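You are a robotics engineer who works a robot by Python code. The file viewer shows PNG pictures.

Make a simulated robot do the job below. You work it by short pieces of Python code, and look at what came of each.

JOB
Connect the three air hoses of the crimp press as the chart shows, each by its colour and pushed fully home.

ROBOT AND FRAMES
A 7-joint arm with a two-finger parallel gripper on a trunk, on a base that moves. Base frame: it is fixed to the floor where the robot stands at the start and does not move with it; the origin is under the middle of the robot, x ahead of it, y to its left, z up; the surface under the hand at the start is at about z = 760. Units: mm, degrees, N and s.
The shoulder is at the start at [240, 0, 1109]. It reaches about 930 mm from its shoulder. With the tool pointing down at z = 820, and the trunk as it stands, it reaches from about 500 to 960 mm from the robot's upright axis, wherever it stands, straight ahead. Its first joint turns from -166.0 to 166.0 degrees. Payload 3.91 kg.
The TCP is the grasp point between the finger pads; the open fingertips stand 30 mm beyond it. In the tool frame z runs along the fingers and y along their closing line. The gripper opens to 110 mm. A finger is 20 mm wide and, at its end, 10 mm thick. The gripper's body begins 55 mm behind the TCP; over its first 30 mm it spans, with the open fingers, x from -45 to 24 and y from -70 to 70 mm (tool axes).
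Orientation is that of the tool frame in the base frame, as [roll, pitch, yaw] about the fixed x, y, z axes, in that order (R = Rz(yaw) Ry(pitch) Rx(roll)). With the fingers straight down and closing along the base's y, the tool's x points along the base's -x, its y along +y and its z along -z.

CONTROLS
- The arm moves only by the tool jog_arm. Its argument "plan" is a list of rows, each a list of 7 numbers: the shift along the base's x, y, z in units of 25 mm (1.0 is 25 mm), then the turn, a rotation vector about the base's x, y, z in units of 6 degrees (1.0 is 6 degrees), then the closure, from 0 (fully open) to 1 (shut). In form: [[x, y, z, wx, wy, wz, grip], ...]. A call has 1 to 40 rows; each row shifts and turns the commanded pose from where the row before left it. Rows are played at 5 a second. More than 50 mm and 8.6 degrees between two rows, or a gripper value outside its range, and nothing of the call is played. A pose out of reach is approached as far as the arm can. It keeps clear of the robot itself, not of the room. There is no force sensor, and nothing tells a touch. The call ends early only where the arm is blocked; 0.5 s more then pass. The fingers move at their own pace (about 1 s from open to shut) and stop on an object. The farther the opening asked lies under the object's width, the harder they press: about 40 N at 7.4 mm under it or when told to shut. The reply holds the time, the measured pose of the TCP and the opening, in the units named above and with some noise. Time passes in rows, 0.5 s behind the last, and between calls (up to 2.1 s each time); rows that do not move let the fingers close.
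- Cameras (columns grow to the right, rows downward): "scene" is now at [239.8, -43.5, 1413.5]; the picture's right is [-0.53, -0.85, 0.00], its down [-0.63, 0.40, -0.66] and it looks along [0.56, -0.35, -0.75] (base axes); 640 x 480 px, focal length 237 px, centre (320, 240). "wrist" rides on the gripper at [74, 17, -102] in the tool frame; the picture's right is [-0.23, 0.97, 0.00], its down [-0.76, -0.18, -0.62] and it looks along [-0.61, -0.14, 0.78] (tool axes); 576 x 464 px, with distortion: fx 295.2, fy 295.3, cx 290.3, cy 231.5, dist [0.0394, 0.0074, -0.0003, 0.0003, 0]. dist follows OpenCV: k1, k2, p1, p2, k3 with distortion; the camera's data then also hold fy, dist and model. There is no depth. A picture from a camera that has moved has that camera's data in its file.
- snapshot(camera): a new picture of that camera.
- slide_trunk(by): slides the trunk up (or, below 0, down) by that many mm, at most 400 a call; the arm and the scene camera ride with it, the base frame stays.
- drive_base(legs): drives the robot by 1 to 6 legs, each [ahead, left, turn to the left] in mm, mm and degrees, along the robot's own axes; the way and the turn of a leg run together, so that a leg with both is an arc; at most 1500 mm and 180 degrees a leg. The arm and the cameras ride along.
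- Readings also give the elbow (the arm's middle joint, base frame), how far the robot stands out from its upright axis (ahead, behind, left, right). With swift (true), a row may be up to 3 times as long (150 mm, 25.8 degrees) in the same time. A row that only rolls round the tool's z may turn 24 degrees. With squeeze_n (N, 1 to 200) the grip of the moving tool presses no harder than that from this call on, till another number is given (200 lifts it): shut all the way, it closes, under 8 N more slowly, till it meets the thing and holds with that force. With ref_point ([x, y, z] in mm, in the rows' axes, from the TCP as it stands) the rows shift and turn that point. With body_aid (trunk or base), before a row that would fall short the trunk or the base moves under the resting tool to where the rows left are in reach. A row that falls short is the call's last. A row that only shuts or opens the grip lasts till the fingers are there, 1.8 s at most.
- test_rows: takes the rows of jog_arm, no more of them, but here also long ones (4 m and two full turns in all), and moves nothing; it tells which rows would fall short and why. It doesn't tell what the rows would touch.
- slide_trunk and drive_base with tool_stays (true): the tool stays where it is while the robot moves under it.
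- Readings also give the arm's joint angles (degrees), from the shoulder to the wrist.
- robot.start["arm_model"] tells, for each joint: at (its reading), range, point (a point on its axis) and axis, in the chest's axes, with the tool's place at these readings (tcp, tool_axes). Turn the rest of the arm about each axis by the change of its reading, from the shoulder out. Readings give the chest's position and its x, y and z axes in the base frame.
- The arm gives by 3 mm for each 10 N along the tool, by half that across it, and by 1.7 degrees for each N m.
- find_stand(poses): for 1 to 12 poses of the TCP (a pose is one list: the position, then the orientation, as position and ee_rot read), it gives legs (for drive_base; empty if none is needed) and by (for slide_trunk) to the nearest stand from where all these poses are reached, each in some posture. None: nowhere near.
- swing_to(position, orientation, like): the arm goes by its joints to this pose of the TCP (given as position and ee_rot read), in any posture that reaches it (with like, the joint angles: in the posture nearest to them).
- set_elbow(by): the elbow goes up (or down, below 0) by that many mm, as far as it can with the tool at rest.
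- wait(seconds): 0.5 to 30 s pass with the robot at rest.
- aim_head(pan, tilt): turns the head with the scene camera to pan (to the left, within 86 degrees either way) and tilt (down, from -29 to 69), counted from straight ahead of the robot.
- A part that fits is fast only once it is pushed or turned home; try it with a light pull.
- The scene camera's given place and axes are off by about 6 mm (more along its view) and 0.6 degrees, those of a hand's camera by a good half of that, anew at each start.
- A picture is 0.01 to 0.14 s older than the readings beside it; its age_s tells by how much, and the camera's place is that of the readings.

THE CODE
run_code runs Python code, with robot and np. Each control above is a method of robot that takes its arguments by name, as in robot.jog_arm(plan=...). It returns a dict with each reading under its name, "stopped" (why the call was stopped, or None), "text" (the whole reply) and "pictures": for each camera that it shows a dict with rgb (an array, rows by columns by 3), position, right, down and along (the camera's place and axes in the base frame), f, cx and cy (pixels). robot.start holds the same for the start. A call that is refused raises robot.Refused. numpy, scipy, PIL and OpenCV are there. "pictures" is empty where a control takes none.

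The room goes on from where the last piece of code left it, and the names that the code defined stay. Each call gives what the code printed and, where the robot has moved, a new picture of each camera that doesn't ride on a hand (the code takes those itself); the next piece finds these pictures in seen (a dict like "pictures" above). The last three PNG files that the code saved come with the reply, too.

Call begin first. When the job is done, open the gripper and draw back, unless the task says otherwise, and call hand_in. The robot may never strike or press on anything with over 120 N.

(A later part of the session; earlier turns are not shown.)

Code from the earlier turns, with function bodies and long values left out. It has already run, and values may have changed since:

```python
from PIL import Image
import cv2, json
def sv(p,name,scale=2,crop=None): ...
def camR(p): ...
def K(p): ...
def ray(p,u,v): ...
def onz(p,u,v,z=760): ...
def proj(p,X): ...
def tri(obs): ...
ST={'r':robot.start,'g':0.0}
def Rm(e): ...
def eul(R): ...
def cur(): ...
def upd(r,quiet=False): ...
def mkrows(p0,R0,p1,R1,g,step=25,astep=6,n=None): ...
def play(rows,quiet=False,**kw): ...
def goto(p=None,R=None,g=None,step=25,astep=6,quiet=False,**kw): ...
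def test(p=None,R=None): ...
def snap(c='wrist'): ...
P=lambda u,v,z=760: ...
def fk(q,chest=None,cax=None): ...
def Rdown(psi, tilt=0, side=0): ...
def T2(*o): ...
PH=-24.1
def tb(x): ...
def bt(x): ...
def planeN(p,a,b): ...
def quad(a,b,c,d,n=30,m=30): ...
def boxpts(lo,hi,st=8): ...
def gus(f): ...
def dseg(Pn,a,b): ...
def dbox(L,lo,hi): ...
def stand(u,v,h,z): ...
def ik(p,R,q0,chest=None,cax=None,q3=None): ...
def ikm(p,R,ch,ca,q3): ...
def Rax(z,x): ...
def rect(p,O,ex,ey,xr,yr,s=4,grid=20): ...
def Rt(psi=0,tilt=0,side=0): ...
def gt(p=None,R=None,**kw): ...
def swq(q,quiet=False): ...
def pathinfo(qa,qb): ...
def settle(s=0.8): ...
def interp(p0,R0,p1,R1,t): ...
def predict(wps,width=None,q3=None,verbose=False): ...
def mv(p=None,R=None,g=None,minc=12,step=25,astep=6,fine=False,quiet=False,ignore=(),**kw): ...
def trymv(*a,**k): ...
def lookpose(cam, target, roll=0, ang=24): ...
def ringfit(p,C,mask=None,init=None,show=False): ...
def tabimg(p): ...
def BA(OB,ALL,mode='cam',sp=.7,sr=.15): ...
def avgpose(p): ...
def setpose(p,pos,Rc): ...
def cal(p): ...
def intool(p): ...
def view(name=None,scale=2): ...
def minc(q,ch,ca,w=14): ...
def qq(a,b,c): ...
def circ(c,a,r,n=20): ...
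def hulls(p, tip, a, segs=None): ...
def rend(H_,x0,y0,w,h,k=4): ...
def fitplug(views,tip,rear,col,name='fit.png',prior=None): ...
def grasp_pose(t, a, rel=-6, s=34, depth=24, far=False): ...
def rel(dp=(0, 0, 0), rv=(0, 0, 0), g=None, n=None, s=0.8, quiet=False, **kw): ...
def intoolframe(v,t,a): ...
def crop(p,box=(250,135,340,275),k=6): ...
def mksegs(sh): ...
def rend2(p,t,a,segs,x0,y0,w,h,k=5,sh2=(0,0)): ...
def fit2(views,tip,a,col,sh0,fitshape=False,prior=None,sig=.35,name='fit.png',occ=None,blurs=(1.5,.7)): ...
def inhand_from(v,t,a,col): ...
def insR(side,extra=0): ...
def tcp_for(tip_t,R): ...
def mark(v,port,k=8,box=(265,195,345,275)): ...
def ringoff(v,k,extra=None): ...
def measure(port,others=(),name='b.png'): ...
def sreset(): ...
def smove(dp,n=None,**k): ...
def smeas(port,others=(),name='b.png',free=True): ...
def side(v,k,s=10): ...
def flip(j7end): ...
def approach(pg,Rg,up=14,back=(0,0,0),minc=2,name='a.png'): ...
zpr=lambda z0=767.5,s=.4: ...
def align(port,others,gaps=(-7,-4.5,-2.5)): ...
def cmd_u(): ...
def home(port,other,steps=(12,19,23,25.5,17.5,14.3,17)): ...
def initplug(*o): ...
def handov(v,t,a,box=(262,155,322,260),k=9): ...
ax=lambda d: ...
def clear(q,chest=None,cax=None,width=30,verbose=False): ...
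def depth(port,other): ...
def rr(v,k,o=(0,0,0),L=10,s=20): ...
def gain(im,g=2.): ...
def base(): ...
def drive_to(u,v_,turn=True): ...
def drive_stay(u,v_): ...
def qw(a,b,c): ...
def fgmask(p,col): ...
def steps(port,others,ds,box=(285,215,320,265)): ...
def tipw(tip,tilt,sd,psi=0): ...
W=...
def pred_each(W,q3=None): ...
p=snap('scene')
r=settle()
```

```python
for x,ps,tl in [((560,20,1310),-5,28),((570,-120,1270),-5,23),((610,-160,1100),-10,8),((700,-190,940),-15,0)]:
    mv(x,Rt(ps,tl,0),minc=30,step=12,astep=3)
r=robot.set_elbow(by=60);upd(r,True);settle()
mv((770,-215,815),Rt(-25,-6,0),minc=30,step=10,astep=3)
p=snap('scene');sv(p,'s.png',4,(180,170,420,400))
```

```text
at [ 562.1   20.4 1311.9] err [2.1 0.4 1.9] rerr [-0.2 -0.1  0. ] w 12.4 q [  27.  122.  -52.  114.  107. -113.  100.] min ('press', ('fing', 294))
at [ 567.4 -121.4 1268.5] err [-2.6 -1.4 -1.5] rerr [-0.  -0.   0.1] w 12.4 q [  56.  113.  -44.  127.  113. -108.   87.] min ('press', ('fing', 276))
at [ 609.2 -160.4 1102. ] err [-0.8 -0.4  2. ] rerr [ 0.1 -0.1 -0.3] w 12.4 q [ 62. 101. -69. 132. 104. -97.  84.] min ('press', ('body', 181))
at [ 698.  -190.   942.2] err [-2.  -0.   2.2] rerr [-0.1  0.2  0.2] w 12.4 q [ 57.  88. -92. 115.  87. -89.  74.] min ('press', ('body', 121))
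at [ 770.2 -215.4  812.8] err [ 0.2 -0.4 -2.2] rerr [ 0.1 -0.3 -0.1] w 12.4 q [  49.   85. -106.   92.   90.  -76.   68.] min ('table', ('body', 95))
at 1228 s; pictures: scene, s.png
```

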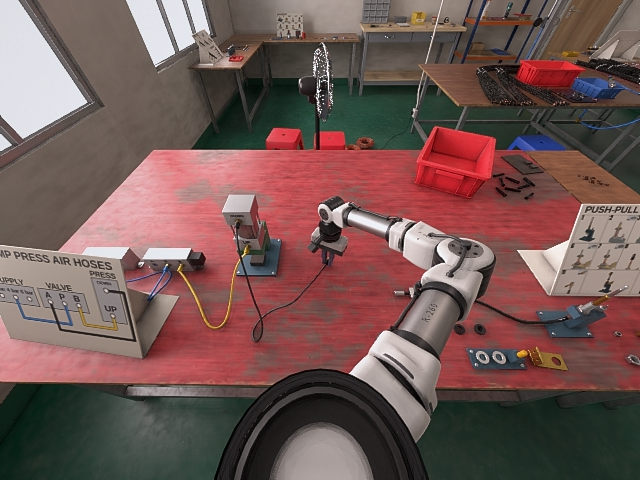

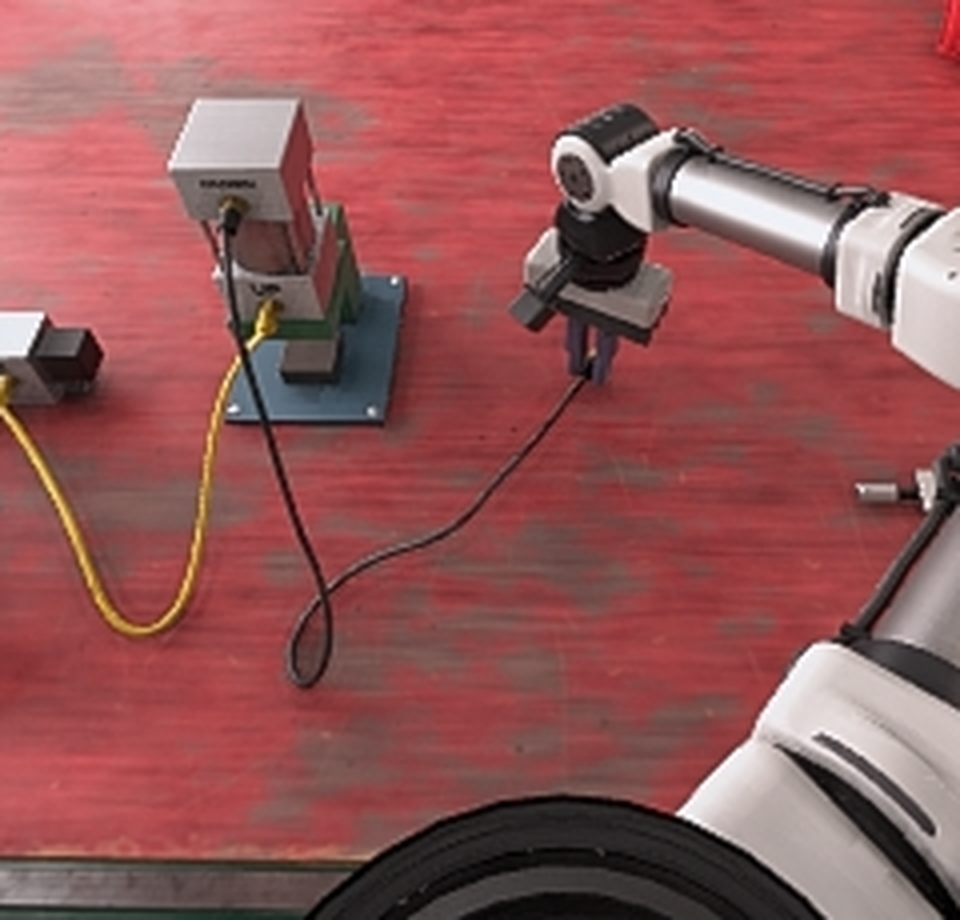

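```python
mv((740,-175,800),Rt(-25,-6,0),minc=20,step=8)
a0,_=cur();rel([0,0,792.5-tb(a0)[2]],n=3)
rel(g=.72,n=2);HELD=False
rel([0,0,70])
r=robot.set_elbow(by=80);upd(r,True);settle()
p=snap('scene');sv(p,'s.png',4,(180,170,420,400))
ap=tb(onz(p,256,341,765));print(ap)
for cam in ([520,-170,950],[400,-120,950]):
    pp,R=lookpose(cam,ap,ang=12);print(pp,eul(R)[2]-180-PH,predict([(bt([640,-190,920]),Rt(30,0,0)),(bt(pp),R)]))
```

```text
at [ 741.1 -175.8  800. ] err [ 1.1 -0.8 -0. ] rerr [ 0.2  0.2 -0. ] w 12.4 q [  48.   84. -108.   97.   88.  -75.   76.] min ('table', ('body', 82))
at [ 741.6 -175.3  792.1] w 12.4 stop None q [  48.   83. -108.   96.   87.  -74.   76.] min ('table', ('body', 74))
at [ 741.6 -175.2  792.1] w 30.4 stop None q [  48.   83. -108.   96.   87.  -74.   76.] min ('table', ('body', 74))
at [ 741.6 -177.2  860.6] w 30.4 stop None q [  49.   89. -103.  100.   93.  -78.   77.] min ('press', ('body', 100))
[506.8 -10.8 765. ]
[527.5 -55.  896.3] -265.2555914827665 ({'chart': ('fing', 312), 'press': ('body', 109), 'valve': ('fing', 327), 'supply': ('fing', 548), 'table': ('body', 129)}, np.float64(1.0075950905236481e-11), array([  56. ,  105.3, -114.7,  142.5,   86.7,  -34.6,  -12.9]))
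[491.  -51.3 893.8] -314.3732069181801 ({'chart': ('body', 269), 'press': ('body', 109), 'valve': ('fing', 314), 'supply': ('fing', 526), 'table': ('body', 115)}, np.float64(57.725361390030656), array([  57.3,   67.4, -107.4,  147. ,   48.5,  -81.9,   45.4]))
at 1239 s; pictures: scene, s.png
```

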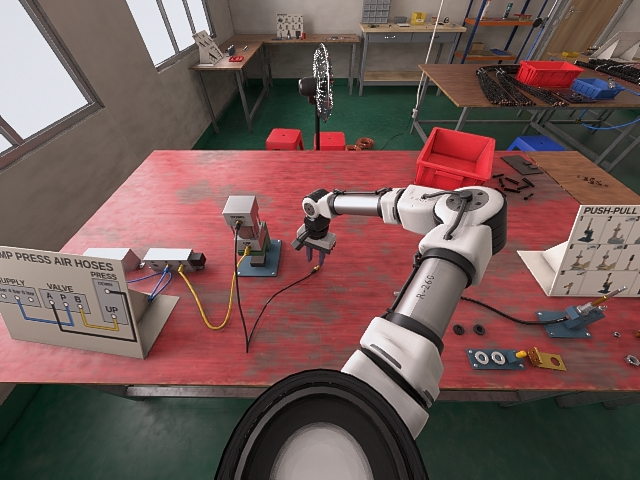

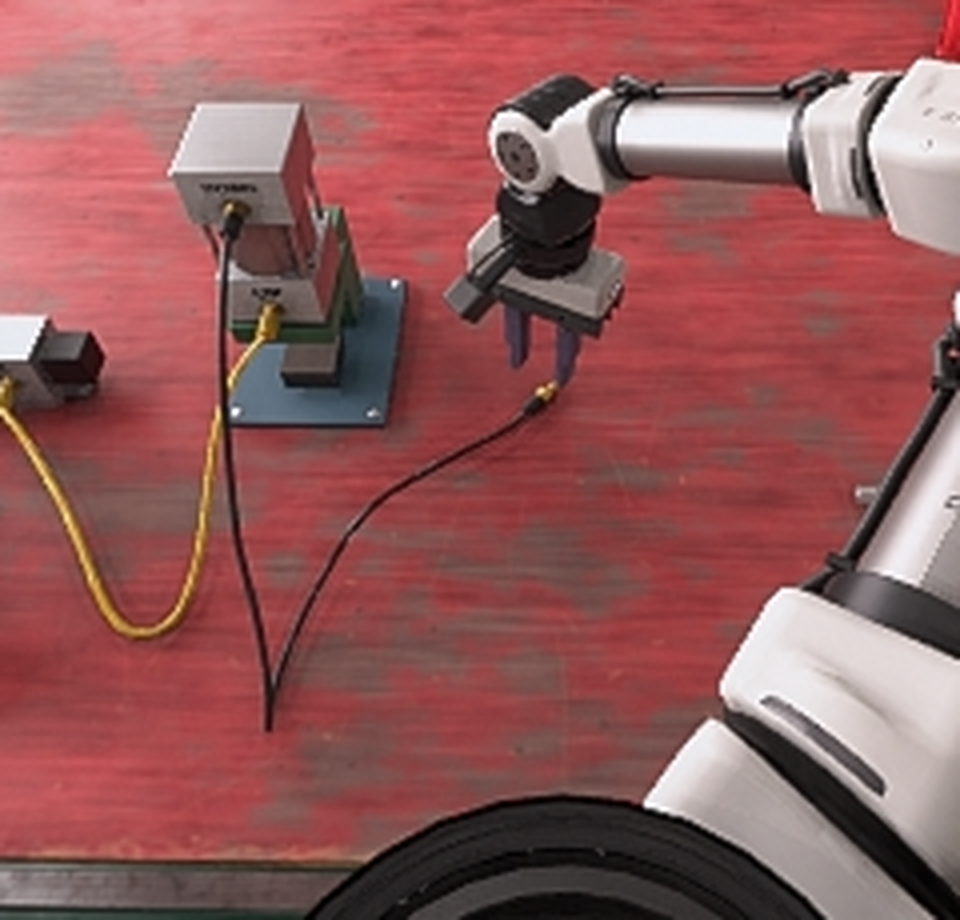

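```python
pp,R=lookpose([540,-230,950],[530,-10,790],ang=14)
print(pp,predict([(bt([640,-200,940]),Rt(30,0,0)),(bt(pp),R)]))
mv([640,-200,940],Rt(30,0,0),minc=30)
mv(pp,R,minc=30)
v=view('w.png');p=snap('scene');sv(p,'s.png',2)
```

```text
[ 551.4 -107.1  919.4] ({'chart': ('fing', 359), 'press': ('body', 108), 'valve': ('body', 351), 'supply': ('fing', 589), 'table': ('body', 129)}, np.float64(0.0004349078464454006), array([  72. ,  103.8, -113.3,  139. ,  113.5,  -31.3,  -48.2]))
at [ 641.1 -196.4  942.3] err [1.1 3.6 2.3] rerr [ 0.1 -0.3 -0.1] w 30.4 q [  61.  108. -102.  127.   98.  -69.   33.] min ('press', ('body', 158))
at [ 551.1 -106.8  917.5] err [-0.3  0.3 -1.9] rerr [-0.1 -0.3  0. ] w 30.4 q [  79.   85. -105.  140.   99.  -51.  -39.] min ('table', ('body', 128))
at 1247 s; pictures: scene, w.png, s.png
```

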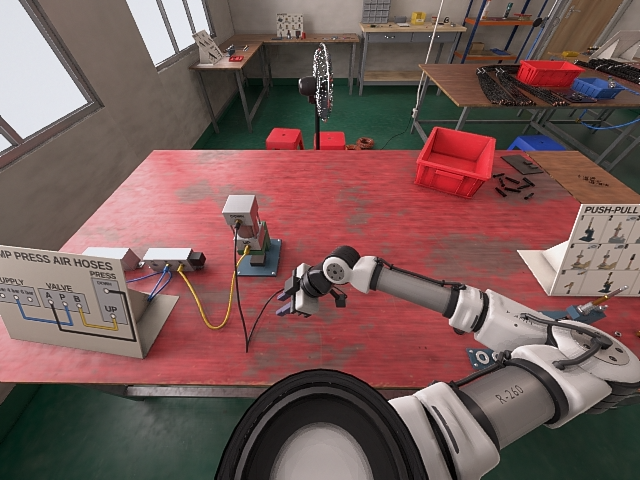

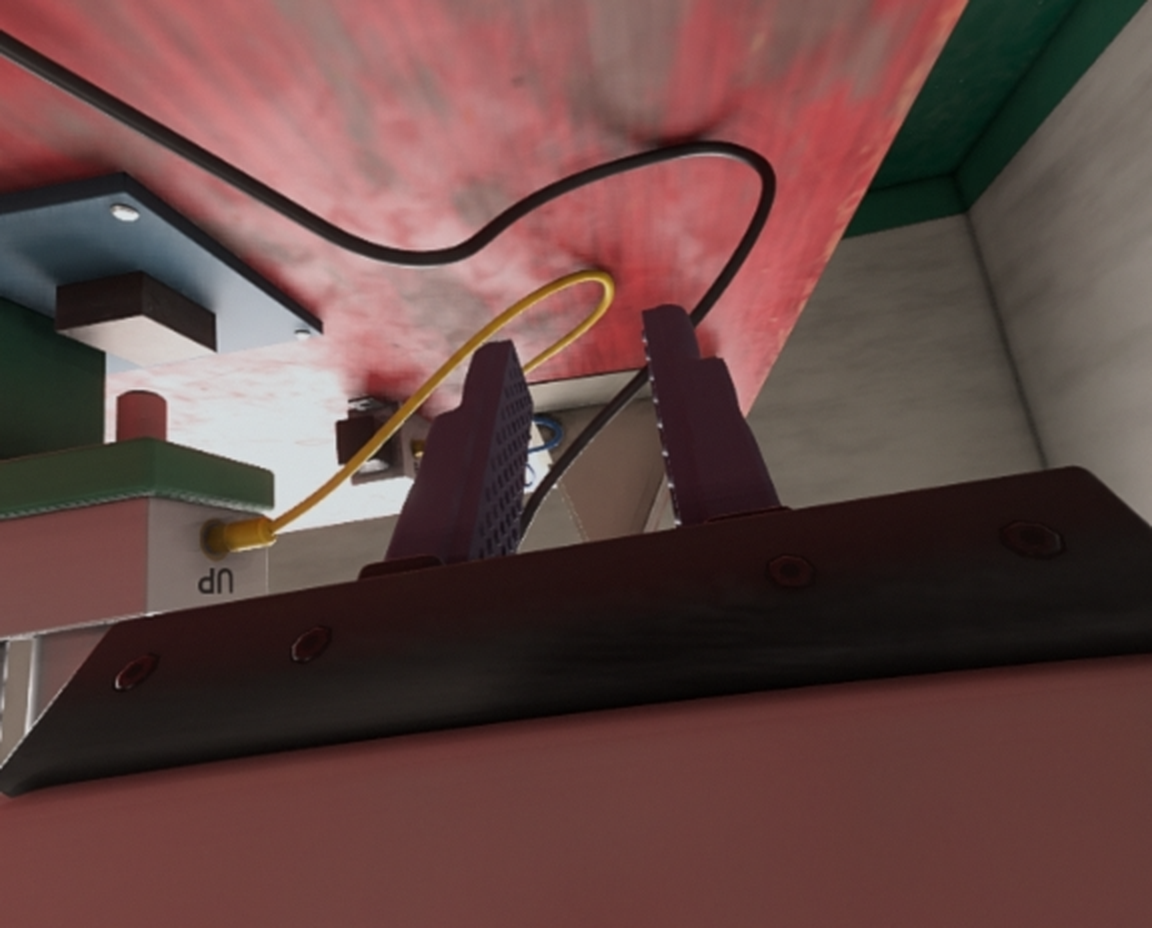

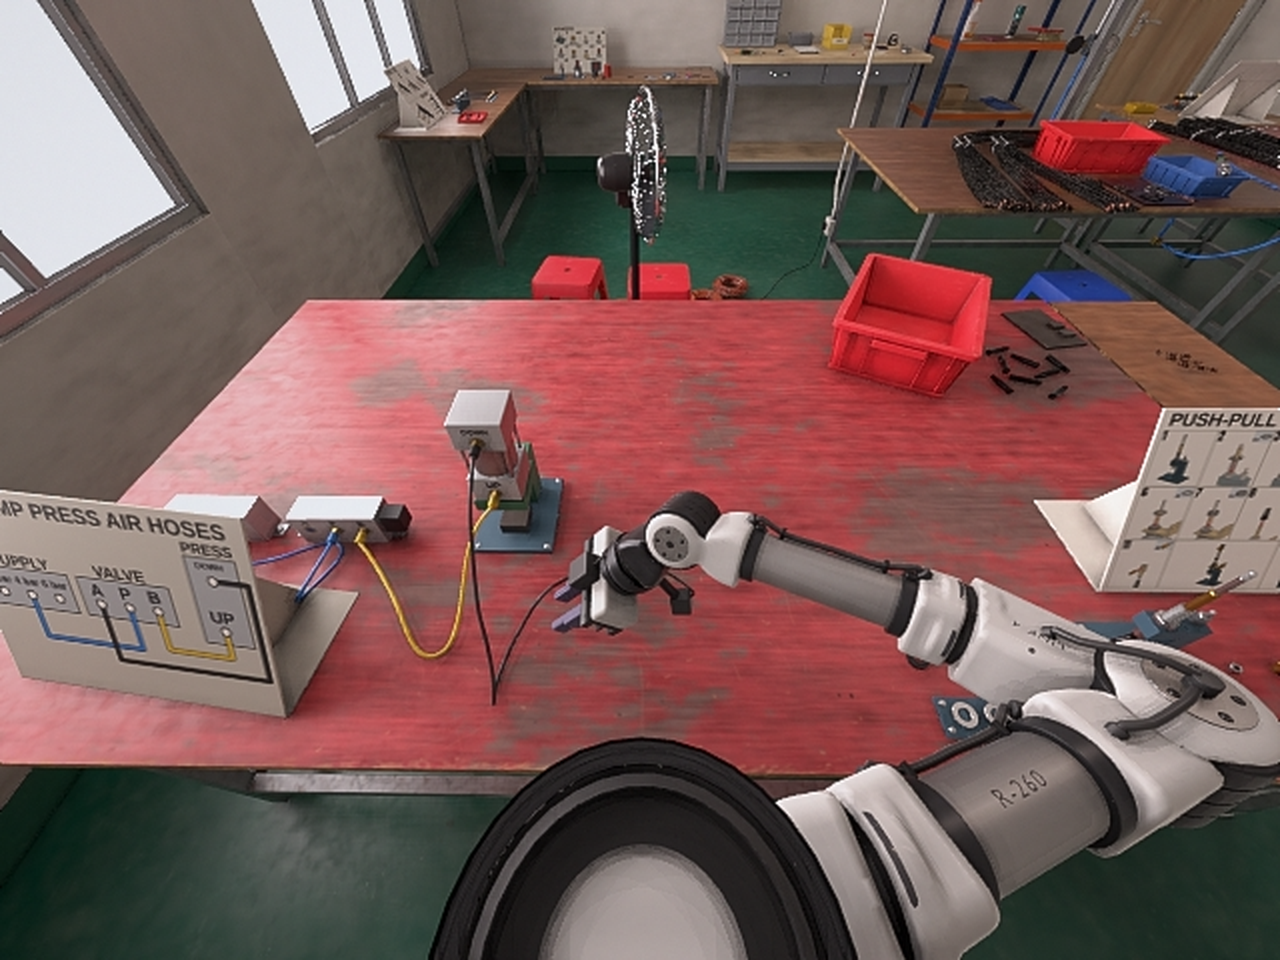

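```python
def poly(pts,n=60):
    pts=np.array(pts,float);d=np.r_[0,np.cumsum(np.linalg.norm(np.diff(pts,axis=0),axis=1))];s=np.linspace(0,d[-1],n);return np.c_[np.interp(s,d,pts[:,0]),np.interp(s,d,pts[:,1])]
def match(v,q,p,curve):
    best=None
    for c in curve:
        x,res=T2((v,*q),(p,*c));e=np.abs(res).sum()
        if best is None or e<best[0]: best=(e,tb(x))
    return best
sd=poly([(472,520),(473,560),(478,600),(489,655),(493,690),(494,704)],120);sf=poly([(494,704),(496,680),(503,658),(520,625),(548,588),(565,578)],120)
for q in [(540,495),(600,420),(700,312),(740,255),(765,205)]: print('D',q,match(v,q,p,sd))
for q in [(768,175),(745,152),(700,147),(640,160),(560,186),(500,225),(440,258),(380,254)]: print('F',q,match(v,q,p,sf),tb(onz(v,q[0]/2,q[1]/2,763)))
```

```text
D (540, 495) (np.float64(0.2), array([585.9,  24.5, 907.5]))
D (600, 420) (np.float64(0.6), array([554.8,  17.2, 880.9]))
D (700, 312) (np.float64(0.6), array([506.9,   2.2, 847.6]))
D (740, 255) (np.float64(1.0), array([486.9,  -0.8, 827.6]))
D (765, 205) (np.float64(0.9), array([473.4,  -1.4, 808.6]))
F (768, 175) (np.float64(0.7), array([469.3,  -0. , 794.7])) [454.7  46.9 763. ]
F (745, 152) (np.float64(0.2), array([475.4,   4.6, 778.8])) [469.   26.3 763. ]
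F (700, 147) (np.float64(0.30000000000000004), array([492.2,   9.8, 767.7])) [490.5  16.1 763. ]
F (640, 160) (np.float64(0.2), array([518.6,  11.3, 766.2])) [517.9  15.7 763. ]
F (560, 186) (np.float64(0.0), array([555.2,  -0.7, 779.3])) [556.4  21.3 763. ]
F (500, 225) (np.float64(0.30000000000000004), array([579.9, -19.9, 805.2])) [591.1  40.6 763. ]
F (440, 258) (np.float64(0.1), array([598.7, -42.2, 828.9])) [629.8  58.1 763. ]
F (380, 254) (np.float64(0.2), array([616.5, -51.9, 829.5])) [657.5  44.3 763. ]
at 1247 s; pictures: none, as the robot has not moved
```

```python
hp=np.array([473.5,-1.4,809.])
for (bu,bv) in [(17,-202),(0,-300),(0,-380)]:
  ch,ca=stand(bu,bv,PH,1166)
  for tl in (30,40,50):
    R=Rt(0,tl,0);pp=bt(hp)-R[:,2]*18
    for q3 in (-100,-120):
        q,e=ik(pp,R,np.array([40,90,q3,135,70,-70,100.]),ch,ca,q3);pts=fk(q,ch,ca)[2]
        print(bu,bv,tl,round(e,1),q.round(),tb(pts[3]).round(),clear(q,ch,ca)['table'])
```

```text
17 -202 30 0.0 [  28.   60. -122.  146.   20. -114.  115.] [ 533. -318.  967.] ('body', 54)
17 -202 30 0.0 [  28.   60. -122.  146.   20. -114.  115.] [ 533. -318.  967.] ('body', 54)
17 -202 40 0.0 [  12.   73. -128.  145.   22. -115.  136.] [ 589. -248. 1037.] ('body', 33)
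17 -202 40 0.0 [  12.   73. -128.  145.   22. -115.  136.] [ 589. -248. 1037.] ('body', 33)
17 -202 50 0.0 [  -9.   86. -138.  143.   33. -115.  163.] [ 603. -121. 1115.] ('body', 12)
17 -202 50 0.0 [  -9.   86. -138.  143.   33. -115.  163.] [ 603. -121. 1115.] ('body', 12)
0 -300 30 0.0 [  10.   56. -107.  131.   26. -115.  114.] [ 532. -317.  958.] ('body', 54)
0 -300 30 0.0 [  -5.   90. -120.  131.   51.  -91.  144.] [ 593. -237. 1151.] ('body', 54)
0 -300 40 0.0 [   1.   68. -115.  131.   27. -115.  129.] [ 565. -274. 1015.] ('body', 33)
0 -300 40 0.0 [  -6.   81. -120.  131.   39. -106.  143.] [ 585. -231. 1095.] ('body', 33)
0 -300 50 0.0 [ -11.   80. -124.  129.   33. -115.  147.] [ 575. -202. 1082.] ('body', 12)
0 -300 50 0.0 [ -11.   80. -124.  129.   33. -115.  147.] [ 575. -202. 1082.] ('body', 12)
0 -380 30 0.0 [  -6.   61. -100.  118.   34. -112.  119.] [ 544. -314.  986.] ('body', 54)
0 -380 30 0.0 [ -18.   95. -120.  118.   60.  -85.  144.] [ 569. -238. 1181.] ('body', 54)
0 -380 40 0.0 [ -10.   64. -105.  118.   28. -115.  124.] [ 545. -292.  999.] ('body', 33)
0 -380 40 0.0 [ -21.   90. -120.  118.   51.  -97.  147.] [ 562. -223. 1147.] ('body', 33)
0 -380 50 0.0 [ -18.   74. -115.  116.   32. -115.  138.] [ 552. -242. 1055.] ('body', 12)
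0 -380 50 0.0 [ -23.   83. -120.  116.   42. -109.  146.] [ 553. -214. 1105.] ('body', 12)
at 1247 s; pictures: none, as the robot has not moved
```

```python
mv([560,-150,1000],Rt(45,10,0),minc=30)
r=robot.set_elbow(by=120);upd(r,True);settle()
upd(robot.aim_head(pan=-40,tilt=50),True);p=snap('scene');sv(p,'s.png',2)
```

```text
at [ 557.5 -152.4 1000.2] err [-2.5 -2.4  0.2] rerr [0.1 0.2 0. ] w 30.4 q [ 71. 108. -87. 146.  98. -68.  31.] min ('press', ('body', 202))
at 1253 s; pictures: scene, s.png
```

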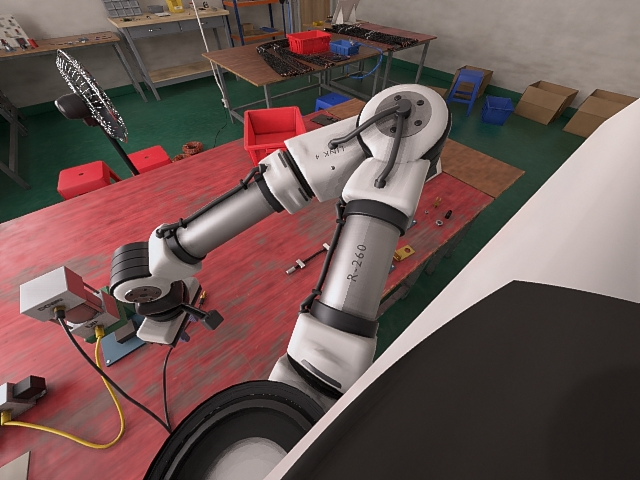

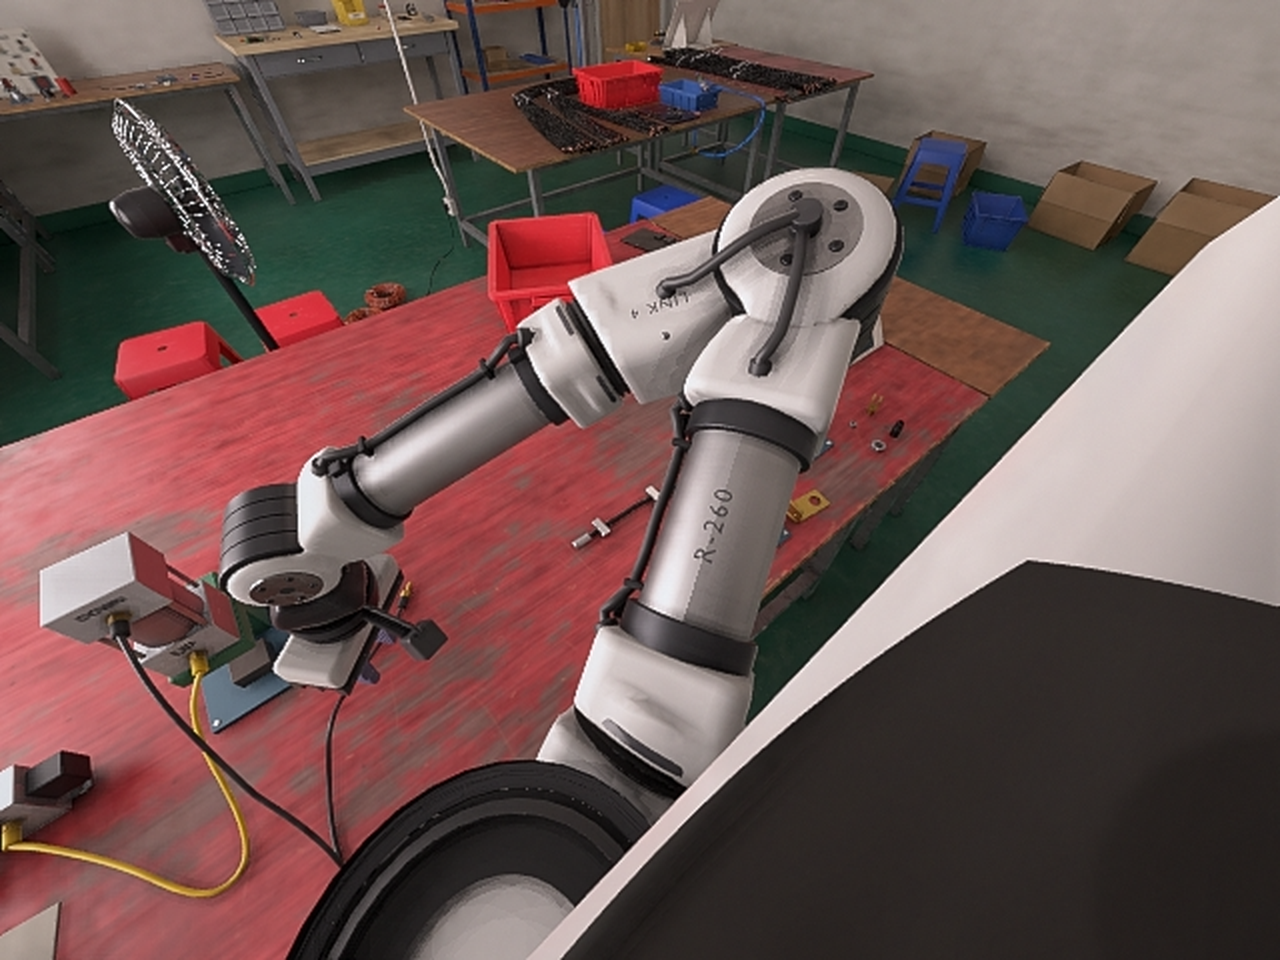

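```python
upd(robot.aim_head(pan=10,tilt=52),True)
drive_to(5,-330);settle()
Rg=Rt(5,35,0);pg=bt(hp)-Rg[:,2]*18
pre=tb(pg-Rg[:,2]*70)
W=[(np.array([470,-100,960.]),Rt(10,25,0)),(pre,Rg),(tb(pg),Rg)]
pred_each(W,-112)
```

```text
(array([   4.7, -329.5]), -23.0) None
[ 470. -100.  960.] {'chart': ('body', 318), 'press': ('body', 236), 'valve': ('fing', 407), 'supply': ('body', 602), 'table': ('body', 200)} 31.1 [  12.  124. -106.  147.   76.  -68.  130.]
[423.2  -5.8 881.1] {'chart': ('body', 253), 'press': ('fore', 225), 'valve': ('fing', 372), 'supply': ('body', 546), 'table': ('body', 101)} 9.3 [ -12.   91. -112.  135.   55. -103.  146.]
[463.2  -2.3 823.7] {'chart': ('body', 227), 'press': ('fore', 222), 'valve': ('fing', 335), 'supply': ('body', 511), 'table': ('body', 44)} 0.0 [  -1.   71. -112.  129.   34. -108.  127.]
at 1257 s; pictures: scene
```

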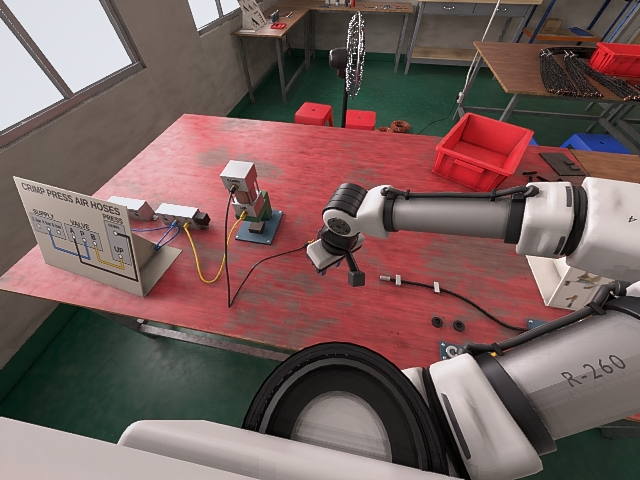

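```python
W=[(np.array([540,-110,990.]),Rt(15,8,0)),(np.array([480,-10,950.]),Rt(5,18,0)),(tb(pg-Rg[:,2]*55),Rg)]
pred_each(W,-108)
for w_ in W: mv(*w_,g=.68,minc=30,step=12,astep=3)
v=view('w.png');print(tb(ST['r']['elbow']))
im=np.array(Image.open('w.png'))
for pt in ([473.5,-1.4,809],[486.9,-.8,827.6],[469.3,0,794.7],[506.9,2.2,847.6]):
    c=proj(v,bt(np.array(pt)))[0]*2+.5;cv2.circle(im,tuple(np.round(c).astype(int)),5,(0,255,0),1)
Image.fromarray(im).save('w.png')
```

```text
[ 540. -110.  990.] {'chart': ('body', 317), 'press': ('body', 187), 'valve': ('fing', 399), 'supply': ('body', 597), 'table': ('body', 263)} 0.0 [  29.  124. -100.  135.  101.  -60.   88.]
[480. -10. 950.] {'chart': ('body', 236), 'press': ('body', 190), 'valve': ('fing', 349), 'supply': ('body', 525), 'table': ('body', 204)} 0.0 [   0.  119. -108.  132.   85.  -68.  127.]
[431.8  -5.  868.8] {'chart': ('body', 238), 'press': ('fore', 224), 'valve': ('fing', 349), 'supply': ('body', 526), 'table': ('body', 89)} 0.0 [  -6.   77. -108.  134.   44. -113.  135.]
at [ 540.3 -111.9  989. ] err [ 0.3 -1.9 -1. ] rerr [ 0.1 -0.1  0.1] w 35.4 q [ 31. 108. -93. 135.  93. -75.  90.] min ('press', ('body', 186))
at [479.1  -9.5 950.3] err [-0.9  0.5  0.3] rerr [-0.   0.3  0. ] w 35.4 q [   4.  105. -100.  132.   80.  -82.  125.] min ('table', ('body', 204))
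at [433.3  -4.5 869.8] err [1.5 0.6 1. ] rerr [0.2 0.  0.1] w 35.4 q [ -15.  100. -118.  134.   58.  -93.  150.] min ('table', ('body', 88))
[ 577.  -201.  1204.7]
at 1268 s; pictures: scene, w.png
```

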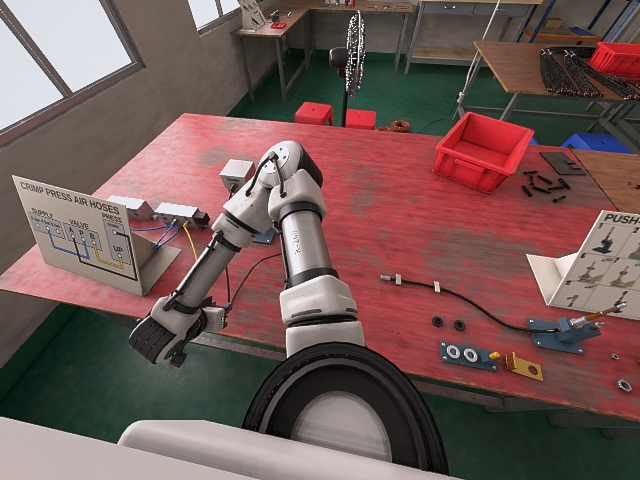

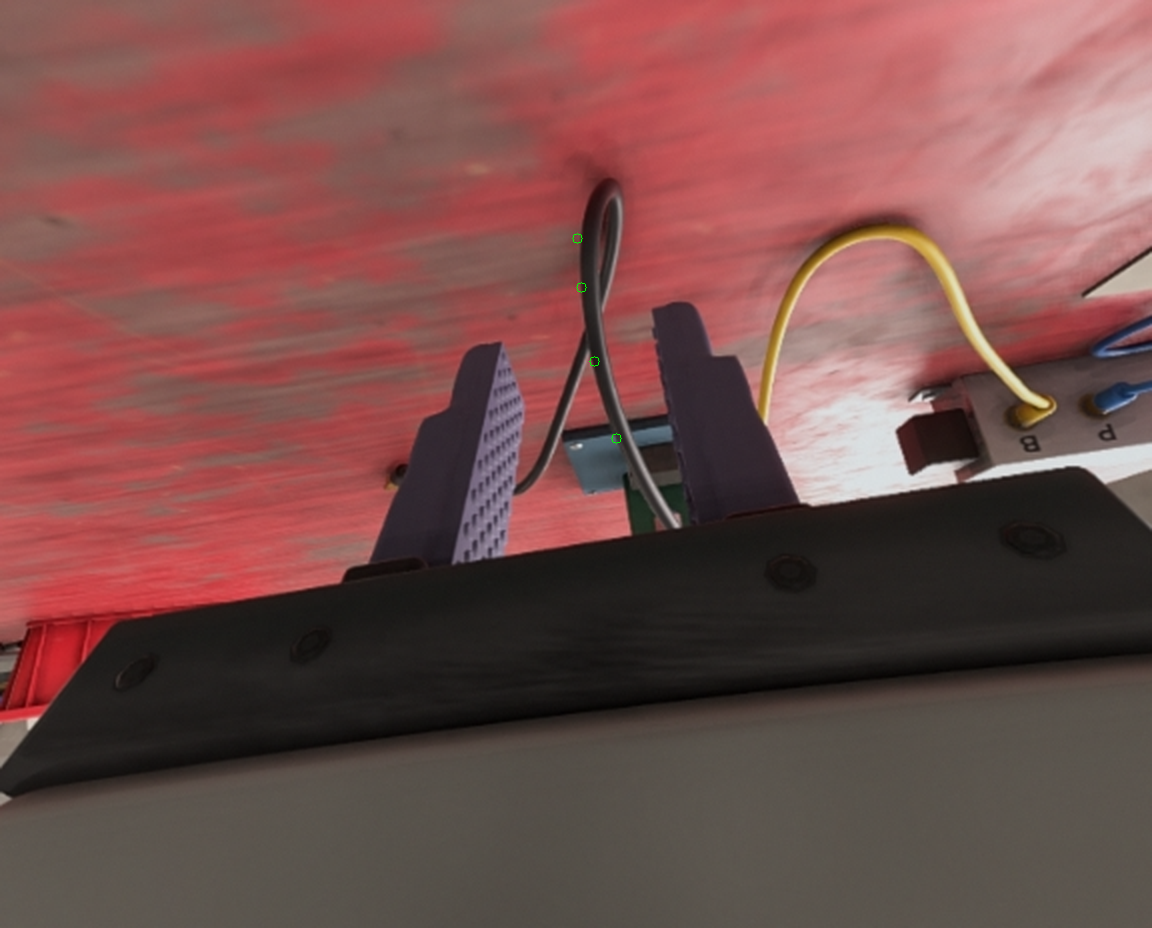

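```python
mv(tb(pg+Rg[:,2]*3)+[0,3,0],Rg,minc=25,step=8)
v0=view('w0.png')
rel(g=1,n=2,squeeze_n=20,s=1.5)
v=view('w.png')
```

```text
at [463.7  -0.  820.6] err [-1.2 -0.9 -0.7] rerr [-0.3 -0.3 -0. ] w 35.4 q [ -14.   96. -124.  128.   52.  -89.  147.] min ('table', ('body', 41))
at [463.7  -0.  820.8] w 5.2 stop None q [ -14.   96. -124.  128.   52.  -89.  147.] min ('table', ('body', 41))
at 1275 s; pictures: scene, w0.png, w.png
```

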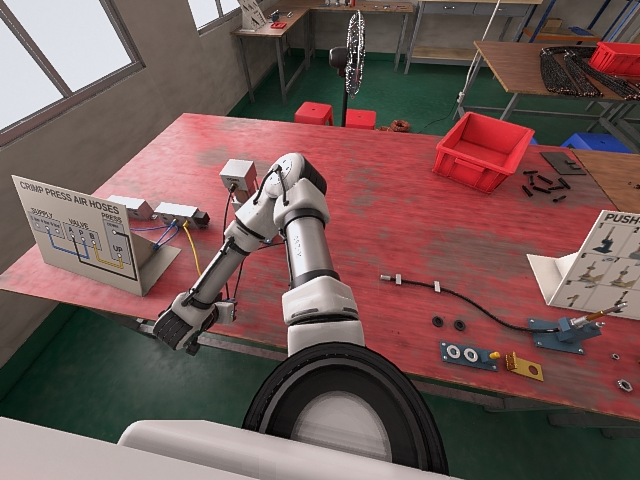

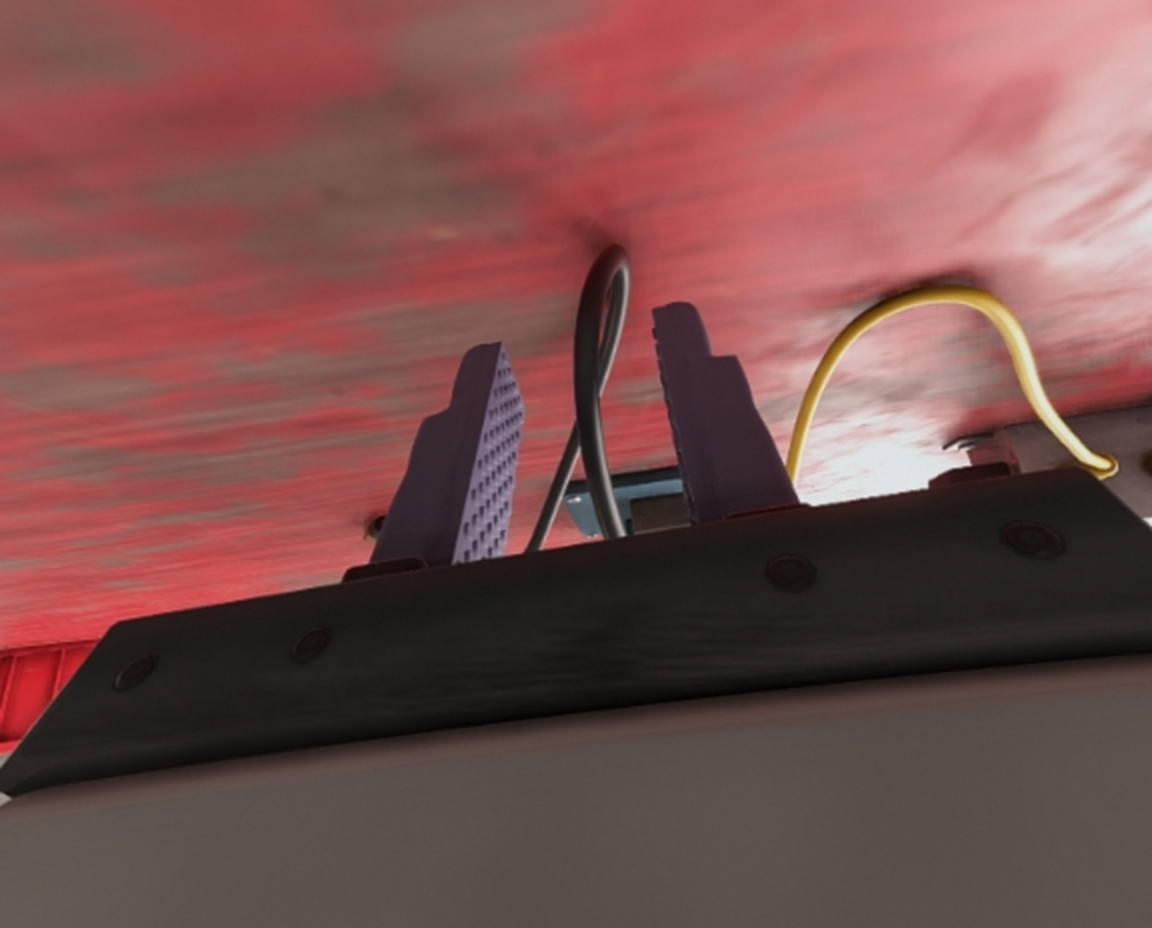

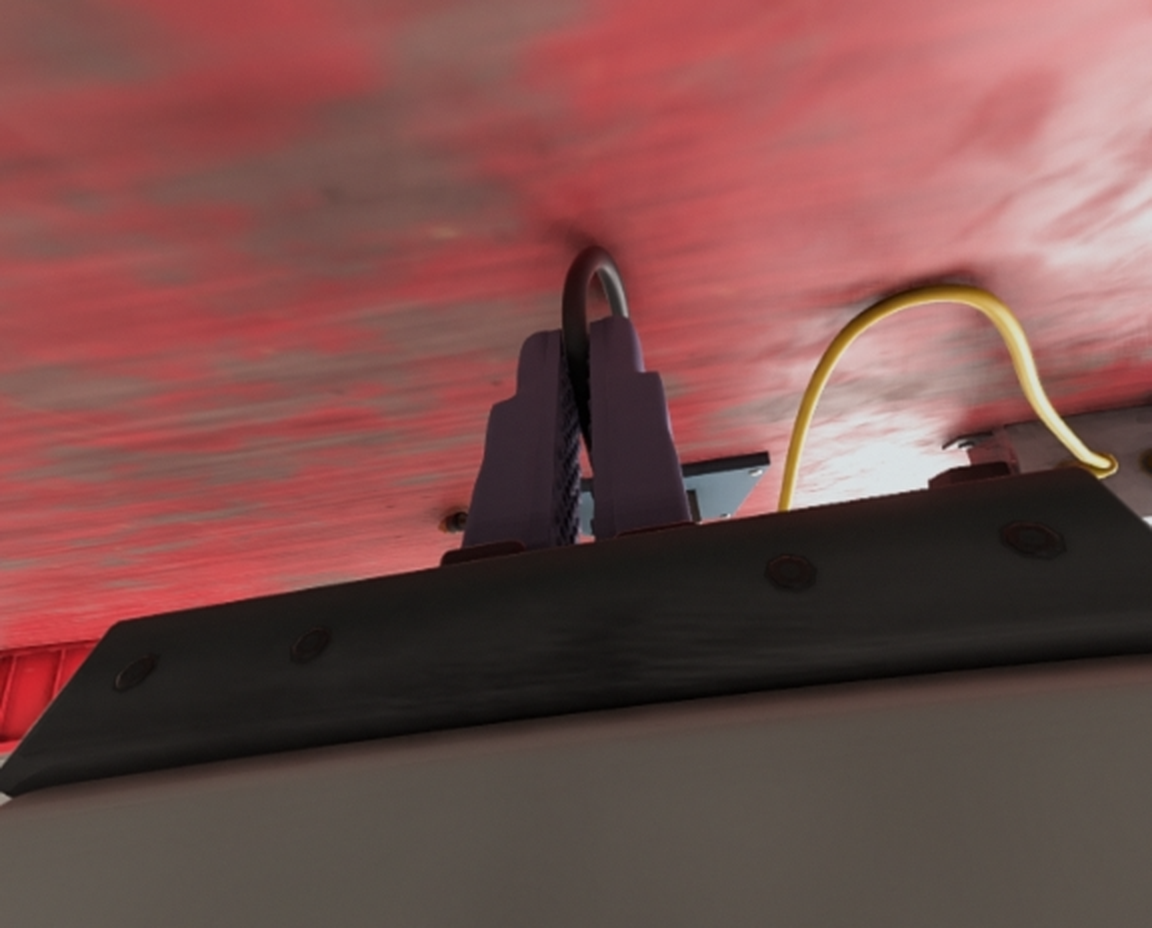

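```python
AN=np.array([717,35,1011.])
def hw(pt,ps,tl,sd=0):
    R=Rt(ps,tl,sd);print('chord',np.linalg.norm(np.array(pt)-AN).round());return (tb(bt(np.array(pt,float))-R[:,2]*20),R)
W=[hw((460,0,900),5,24),hw((450,-5,1005),5,12),hw((465,-10,1105),8,6),hw((520,-15,1195),12,4)]
pred_each(W)
for w_ in W[:3]: mv(*w_,minc=25,step=10,astep=3)
v=view('w.png');p=snap('scene');sv(p,'s.png',2)
```

```text
chord 282.0
chord 270.0
chord 273.0
chord 274.0
[451.9  -0.7 918.3] {'chart': ('body', 225), 'press': ('fore', 220), 'valve': ('fing', 334), 'supply': ('body', 510), 'table': ('body', 55)} 0.0 [ -13.  124. -120.  134.   79.  -64.  142.]
[ 445.9   -5.4 1024.6] {'chart': ('body', 240), 'press': ('body', 266), 'valve': ('fing', 359), 'supply': ('body', 531), 'table': ('body', 176)} 0.0 [  5. 124. -94. 131. 103. -71. 119.]
[ 462.9  -10.3 1124.9] {'chart': ('body', 262), 'press': ('body', 266), 'valve': ('fing', 405), 'supply': ('body', 569), 'table': ('body', 304)} 0.0 [ 14. 124. -79. 122. 119. -82. 103.]
[ 518.6  -15.3 1215. ] {'chart': ('body', 295), 'press': ('fing', 256), 'valve': ('fing', 451), 'supply': ('fing', 608), 'table': ('body', 414)} 0.0 [ 17. 124. -72. 108. 124. -94.  87.]
at [449.6  -1.7 919.6] err [-2.3 -1.   1.3] rerr [-0.1 -0.3  0.1] w 5.2 q [  -4.  104. -106.  134.   72.  -86.  136.] min ('table', ('body', 159))
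at [ 449.3   -5.7 1021.7] err [ 3.4 -0.4 -2.9] rerr [0.1 0.3 0. ] w 5.2 q [  6. 108. -87. 131.  96. -86. 122.] min ('chart', ('body', 257))
at [ 462.9  -10.2 1126.9] err [-0.   0.1  2. ] rerr [-0.1  0.1 -0.3] w 5.2 q [ 10. 111. -73. 122. 111. -95. 109.] min ('press', ('fing', 273))
at 1285 s; pictures: scene, w.png, s.png
```

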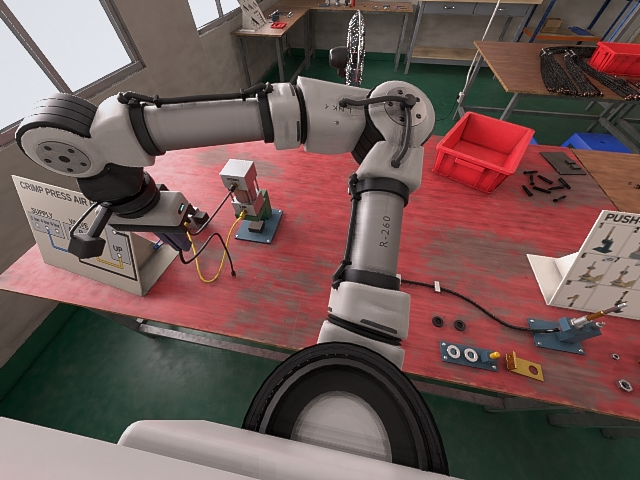

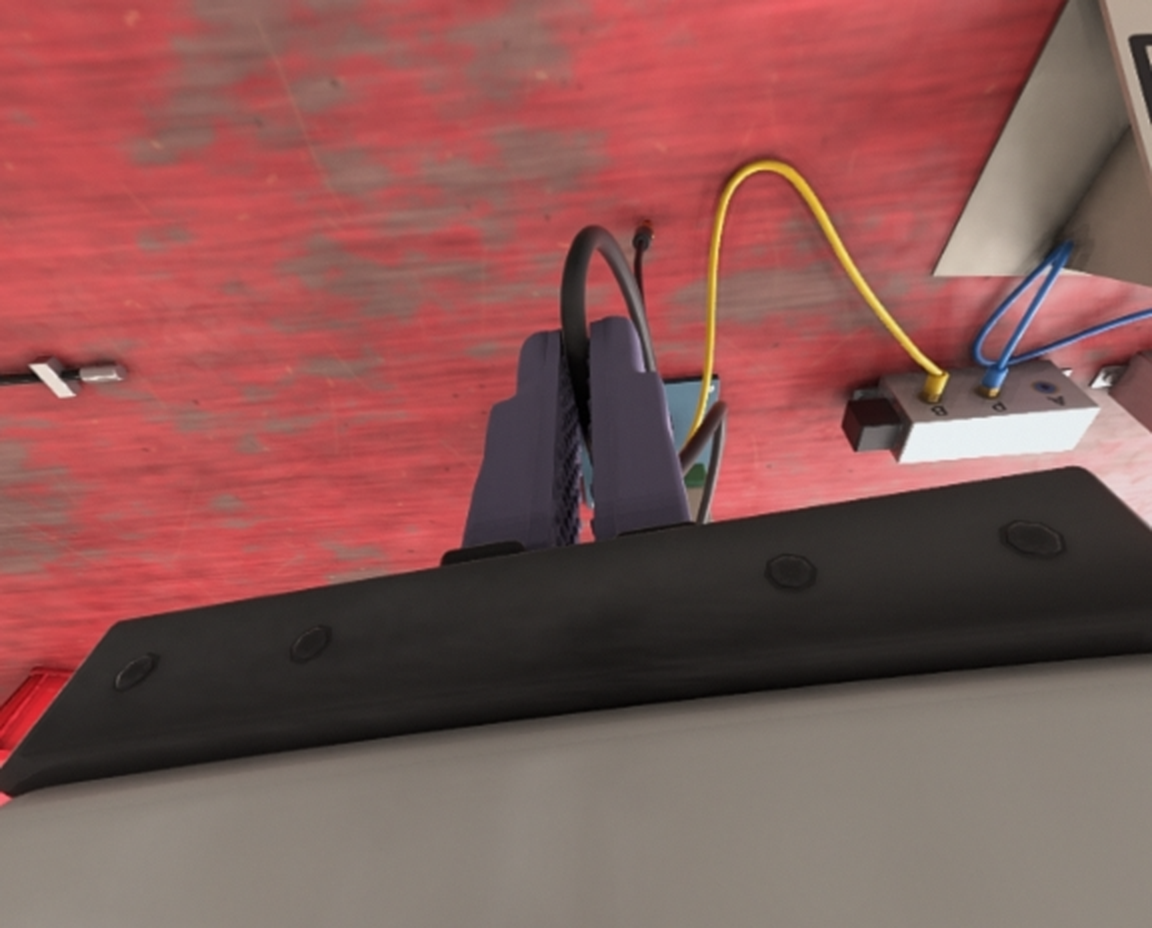

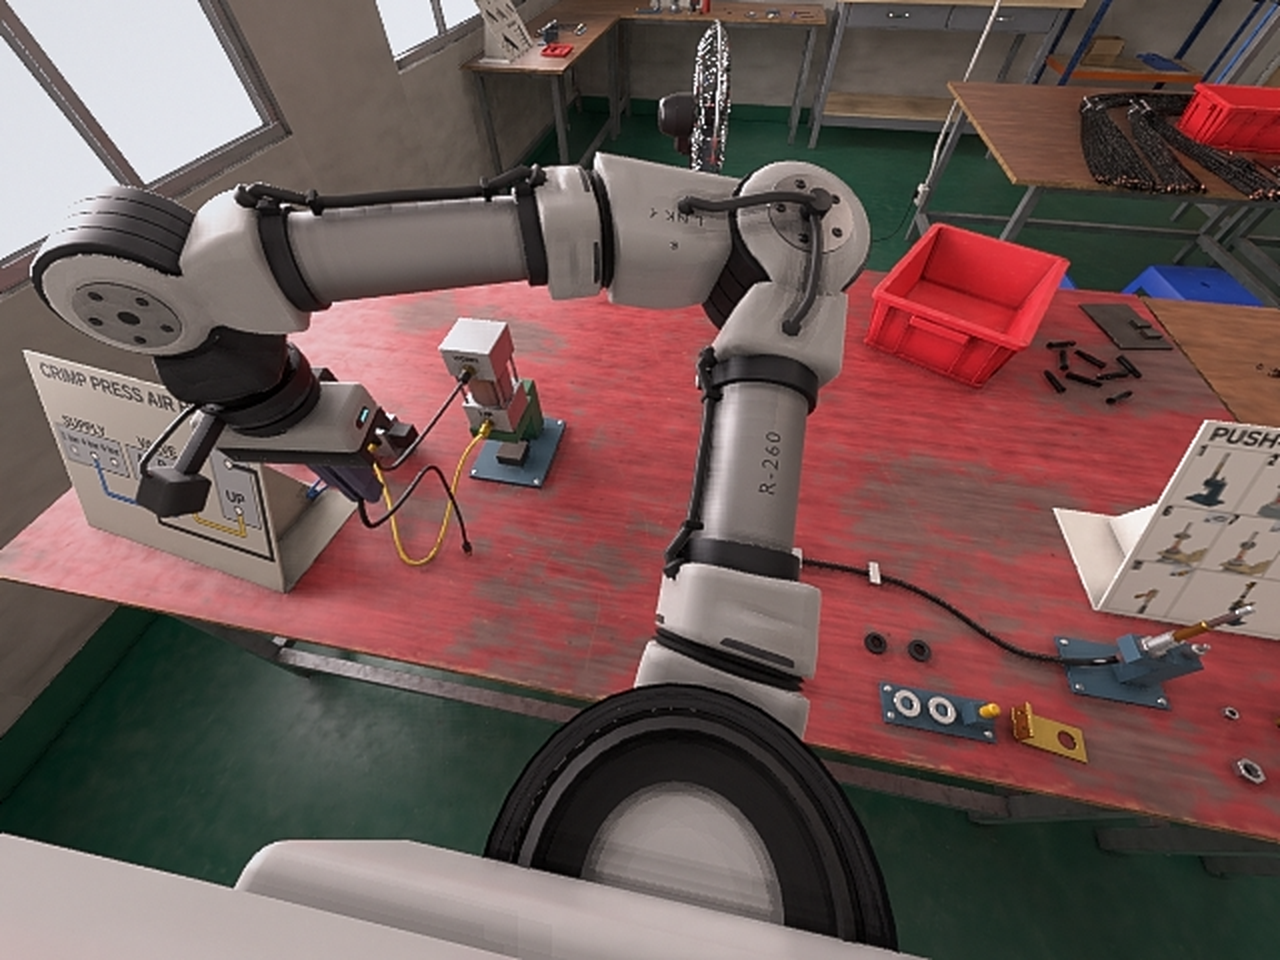

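```python
x,res=T2((p,467,547),(v,643,238));print(tb(x),res)
W=[hw((490,-60,1135),40,5),hw((560,-140,1130),85,5)]
pred_each(W)
for w_ in W: mv(*w_,minc=25,step=10,astep=3)
upd(robot.wait(seconds=1),True)
v=view('w.png');p=snap('scene');sv(p,'s.png',2)
```

```text
[573.5  33.  790.4] [[-0.1, 0.3], [-0.0, 0.7]]
chord 276.0
chord 264.0
[ 488.7  -61.1 1154.9] {'chart': ('body', 303), 'press': ('fing', 258), 'valve': ('fing', 455), 'supply': ('fing', 615), 'table': ('body', 410)} 0.0 [ 28. 124. -71. 124. 124. -82.  62.]
[ 559.8 -141.7 1149.9] {'chart': ('fing', 355), 'press': ('fing', 224), 'valve': ('fing', 484), 'supply': ('fing', 657), 'table': ('body', 429)} 0.0 [ 44. 118. -71. 123. 123. -85.  -0.]
at [ 487.9  -60.9 1153.9] err [-0.8  0.2 -1. ] rerr [-0.2 -0.3 -0. ] w 5.2 q [  19.  104.  -63.  124.  112. -102.   72.] min ('press', ('fing', 260))
at [ 560.5 -139.8 1149.6] err [ 0.6  1.9 -0.3] rerr [-0.3  0.3 -0.2] w 5.2 q [  36.  102.  -64.  122.  114. -100.    8.] min ('press', ('fing', 226))
at 1294 s; pictures: scene, w.png, s.png
```

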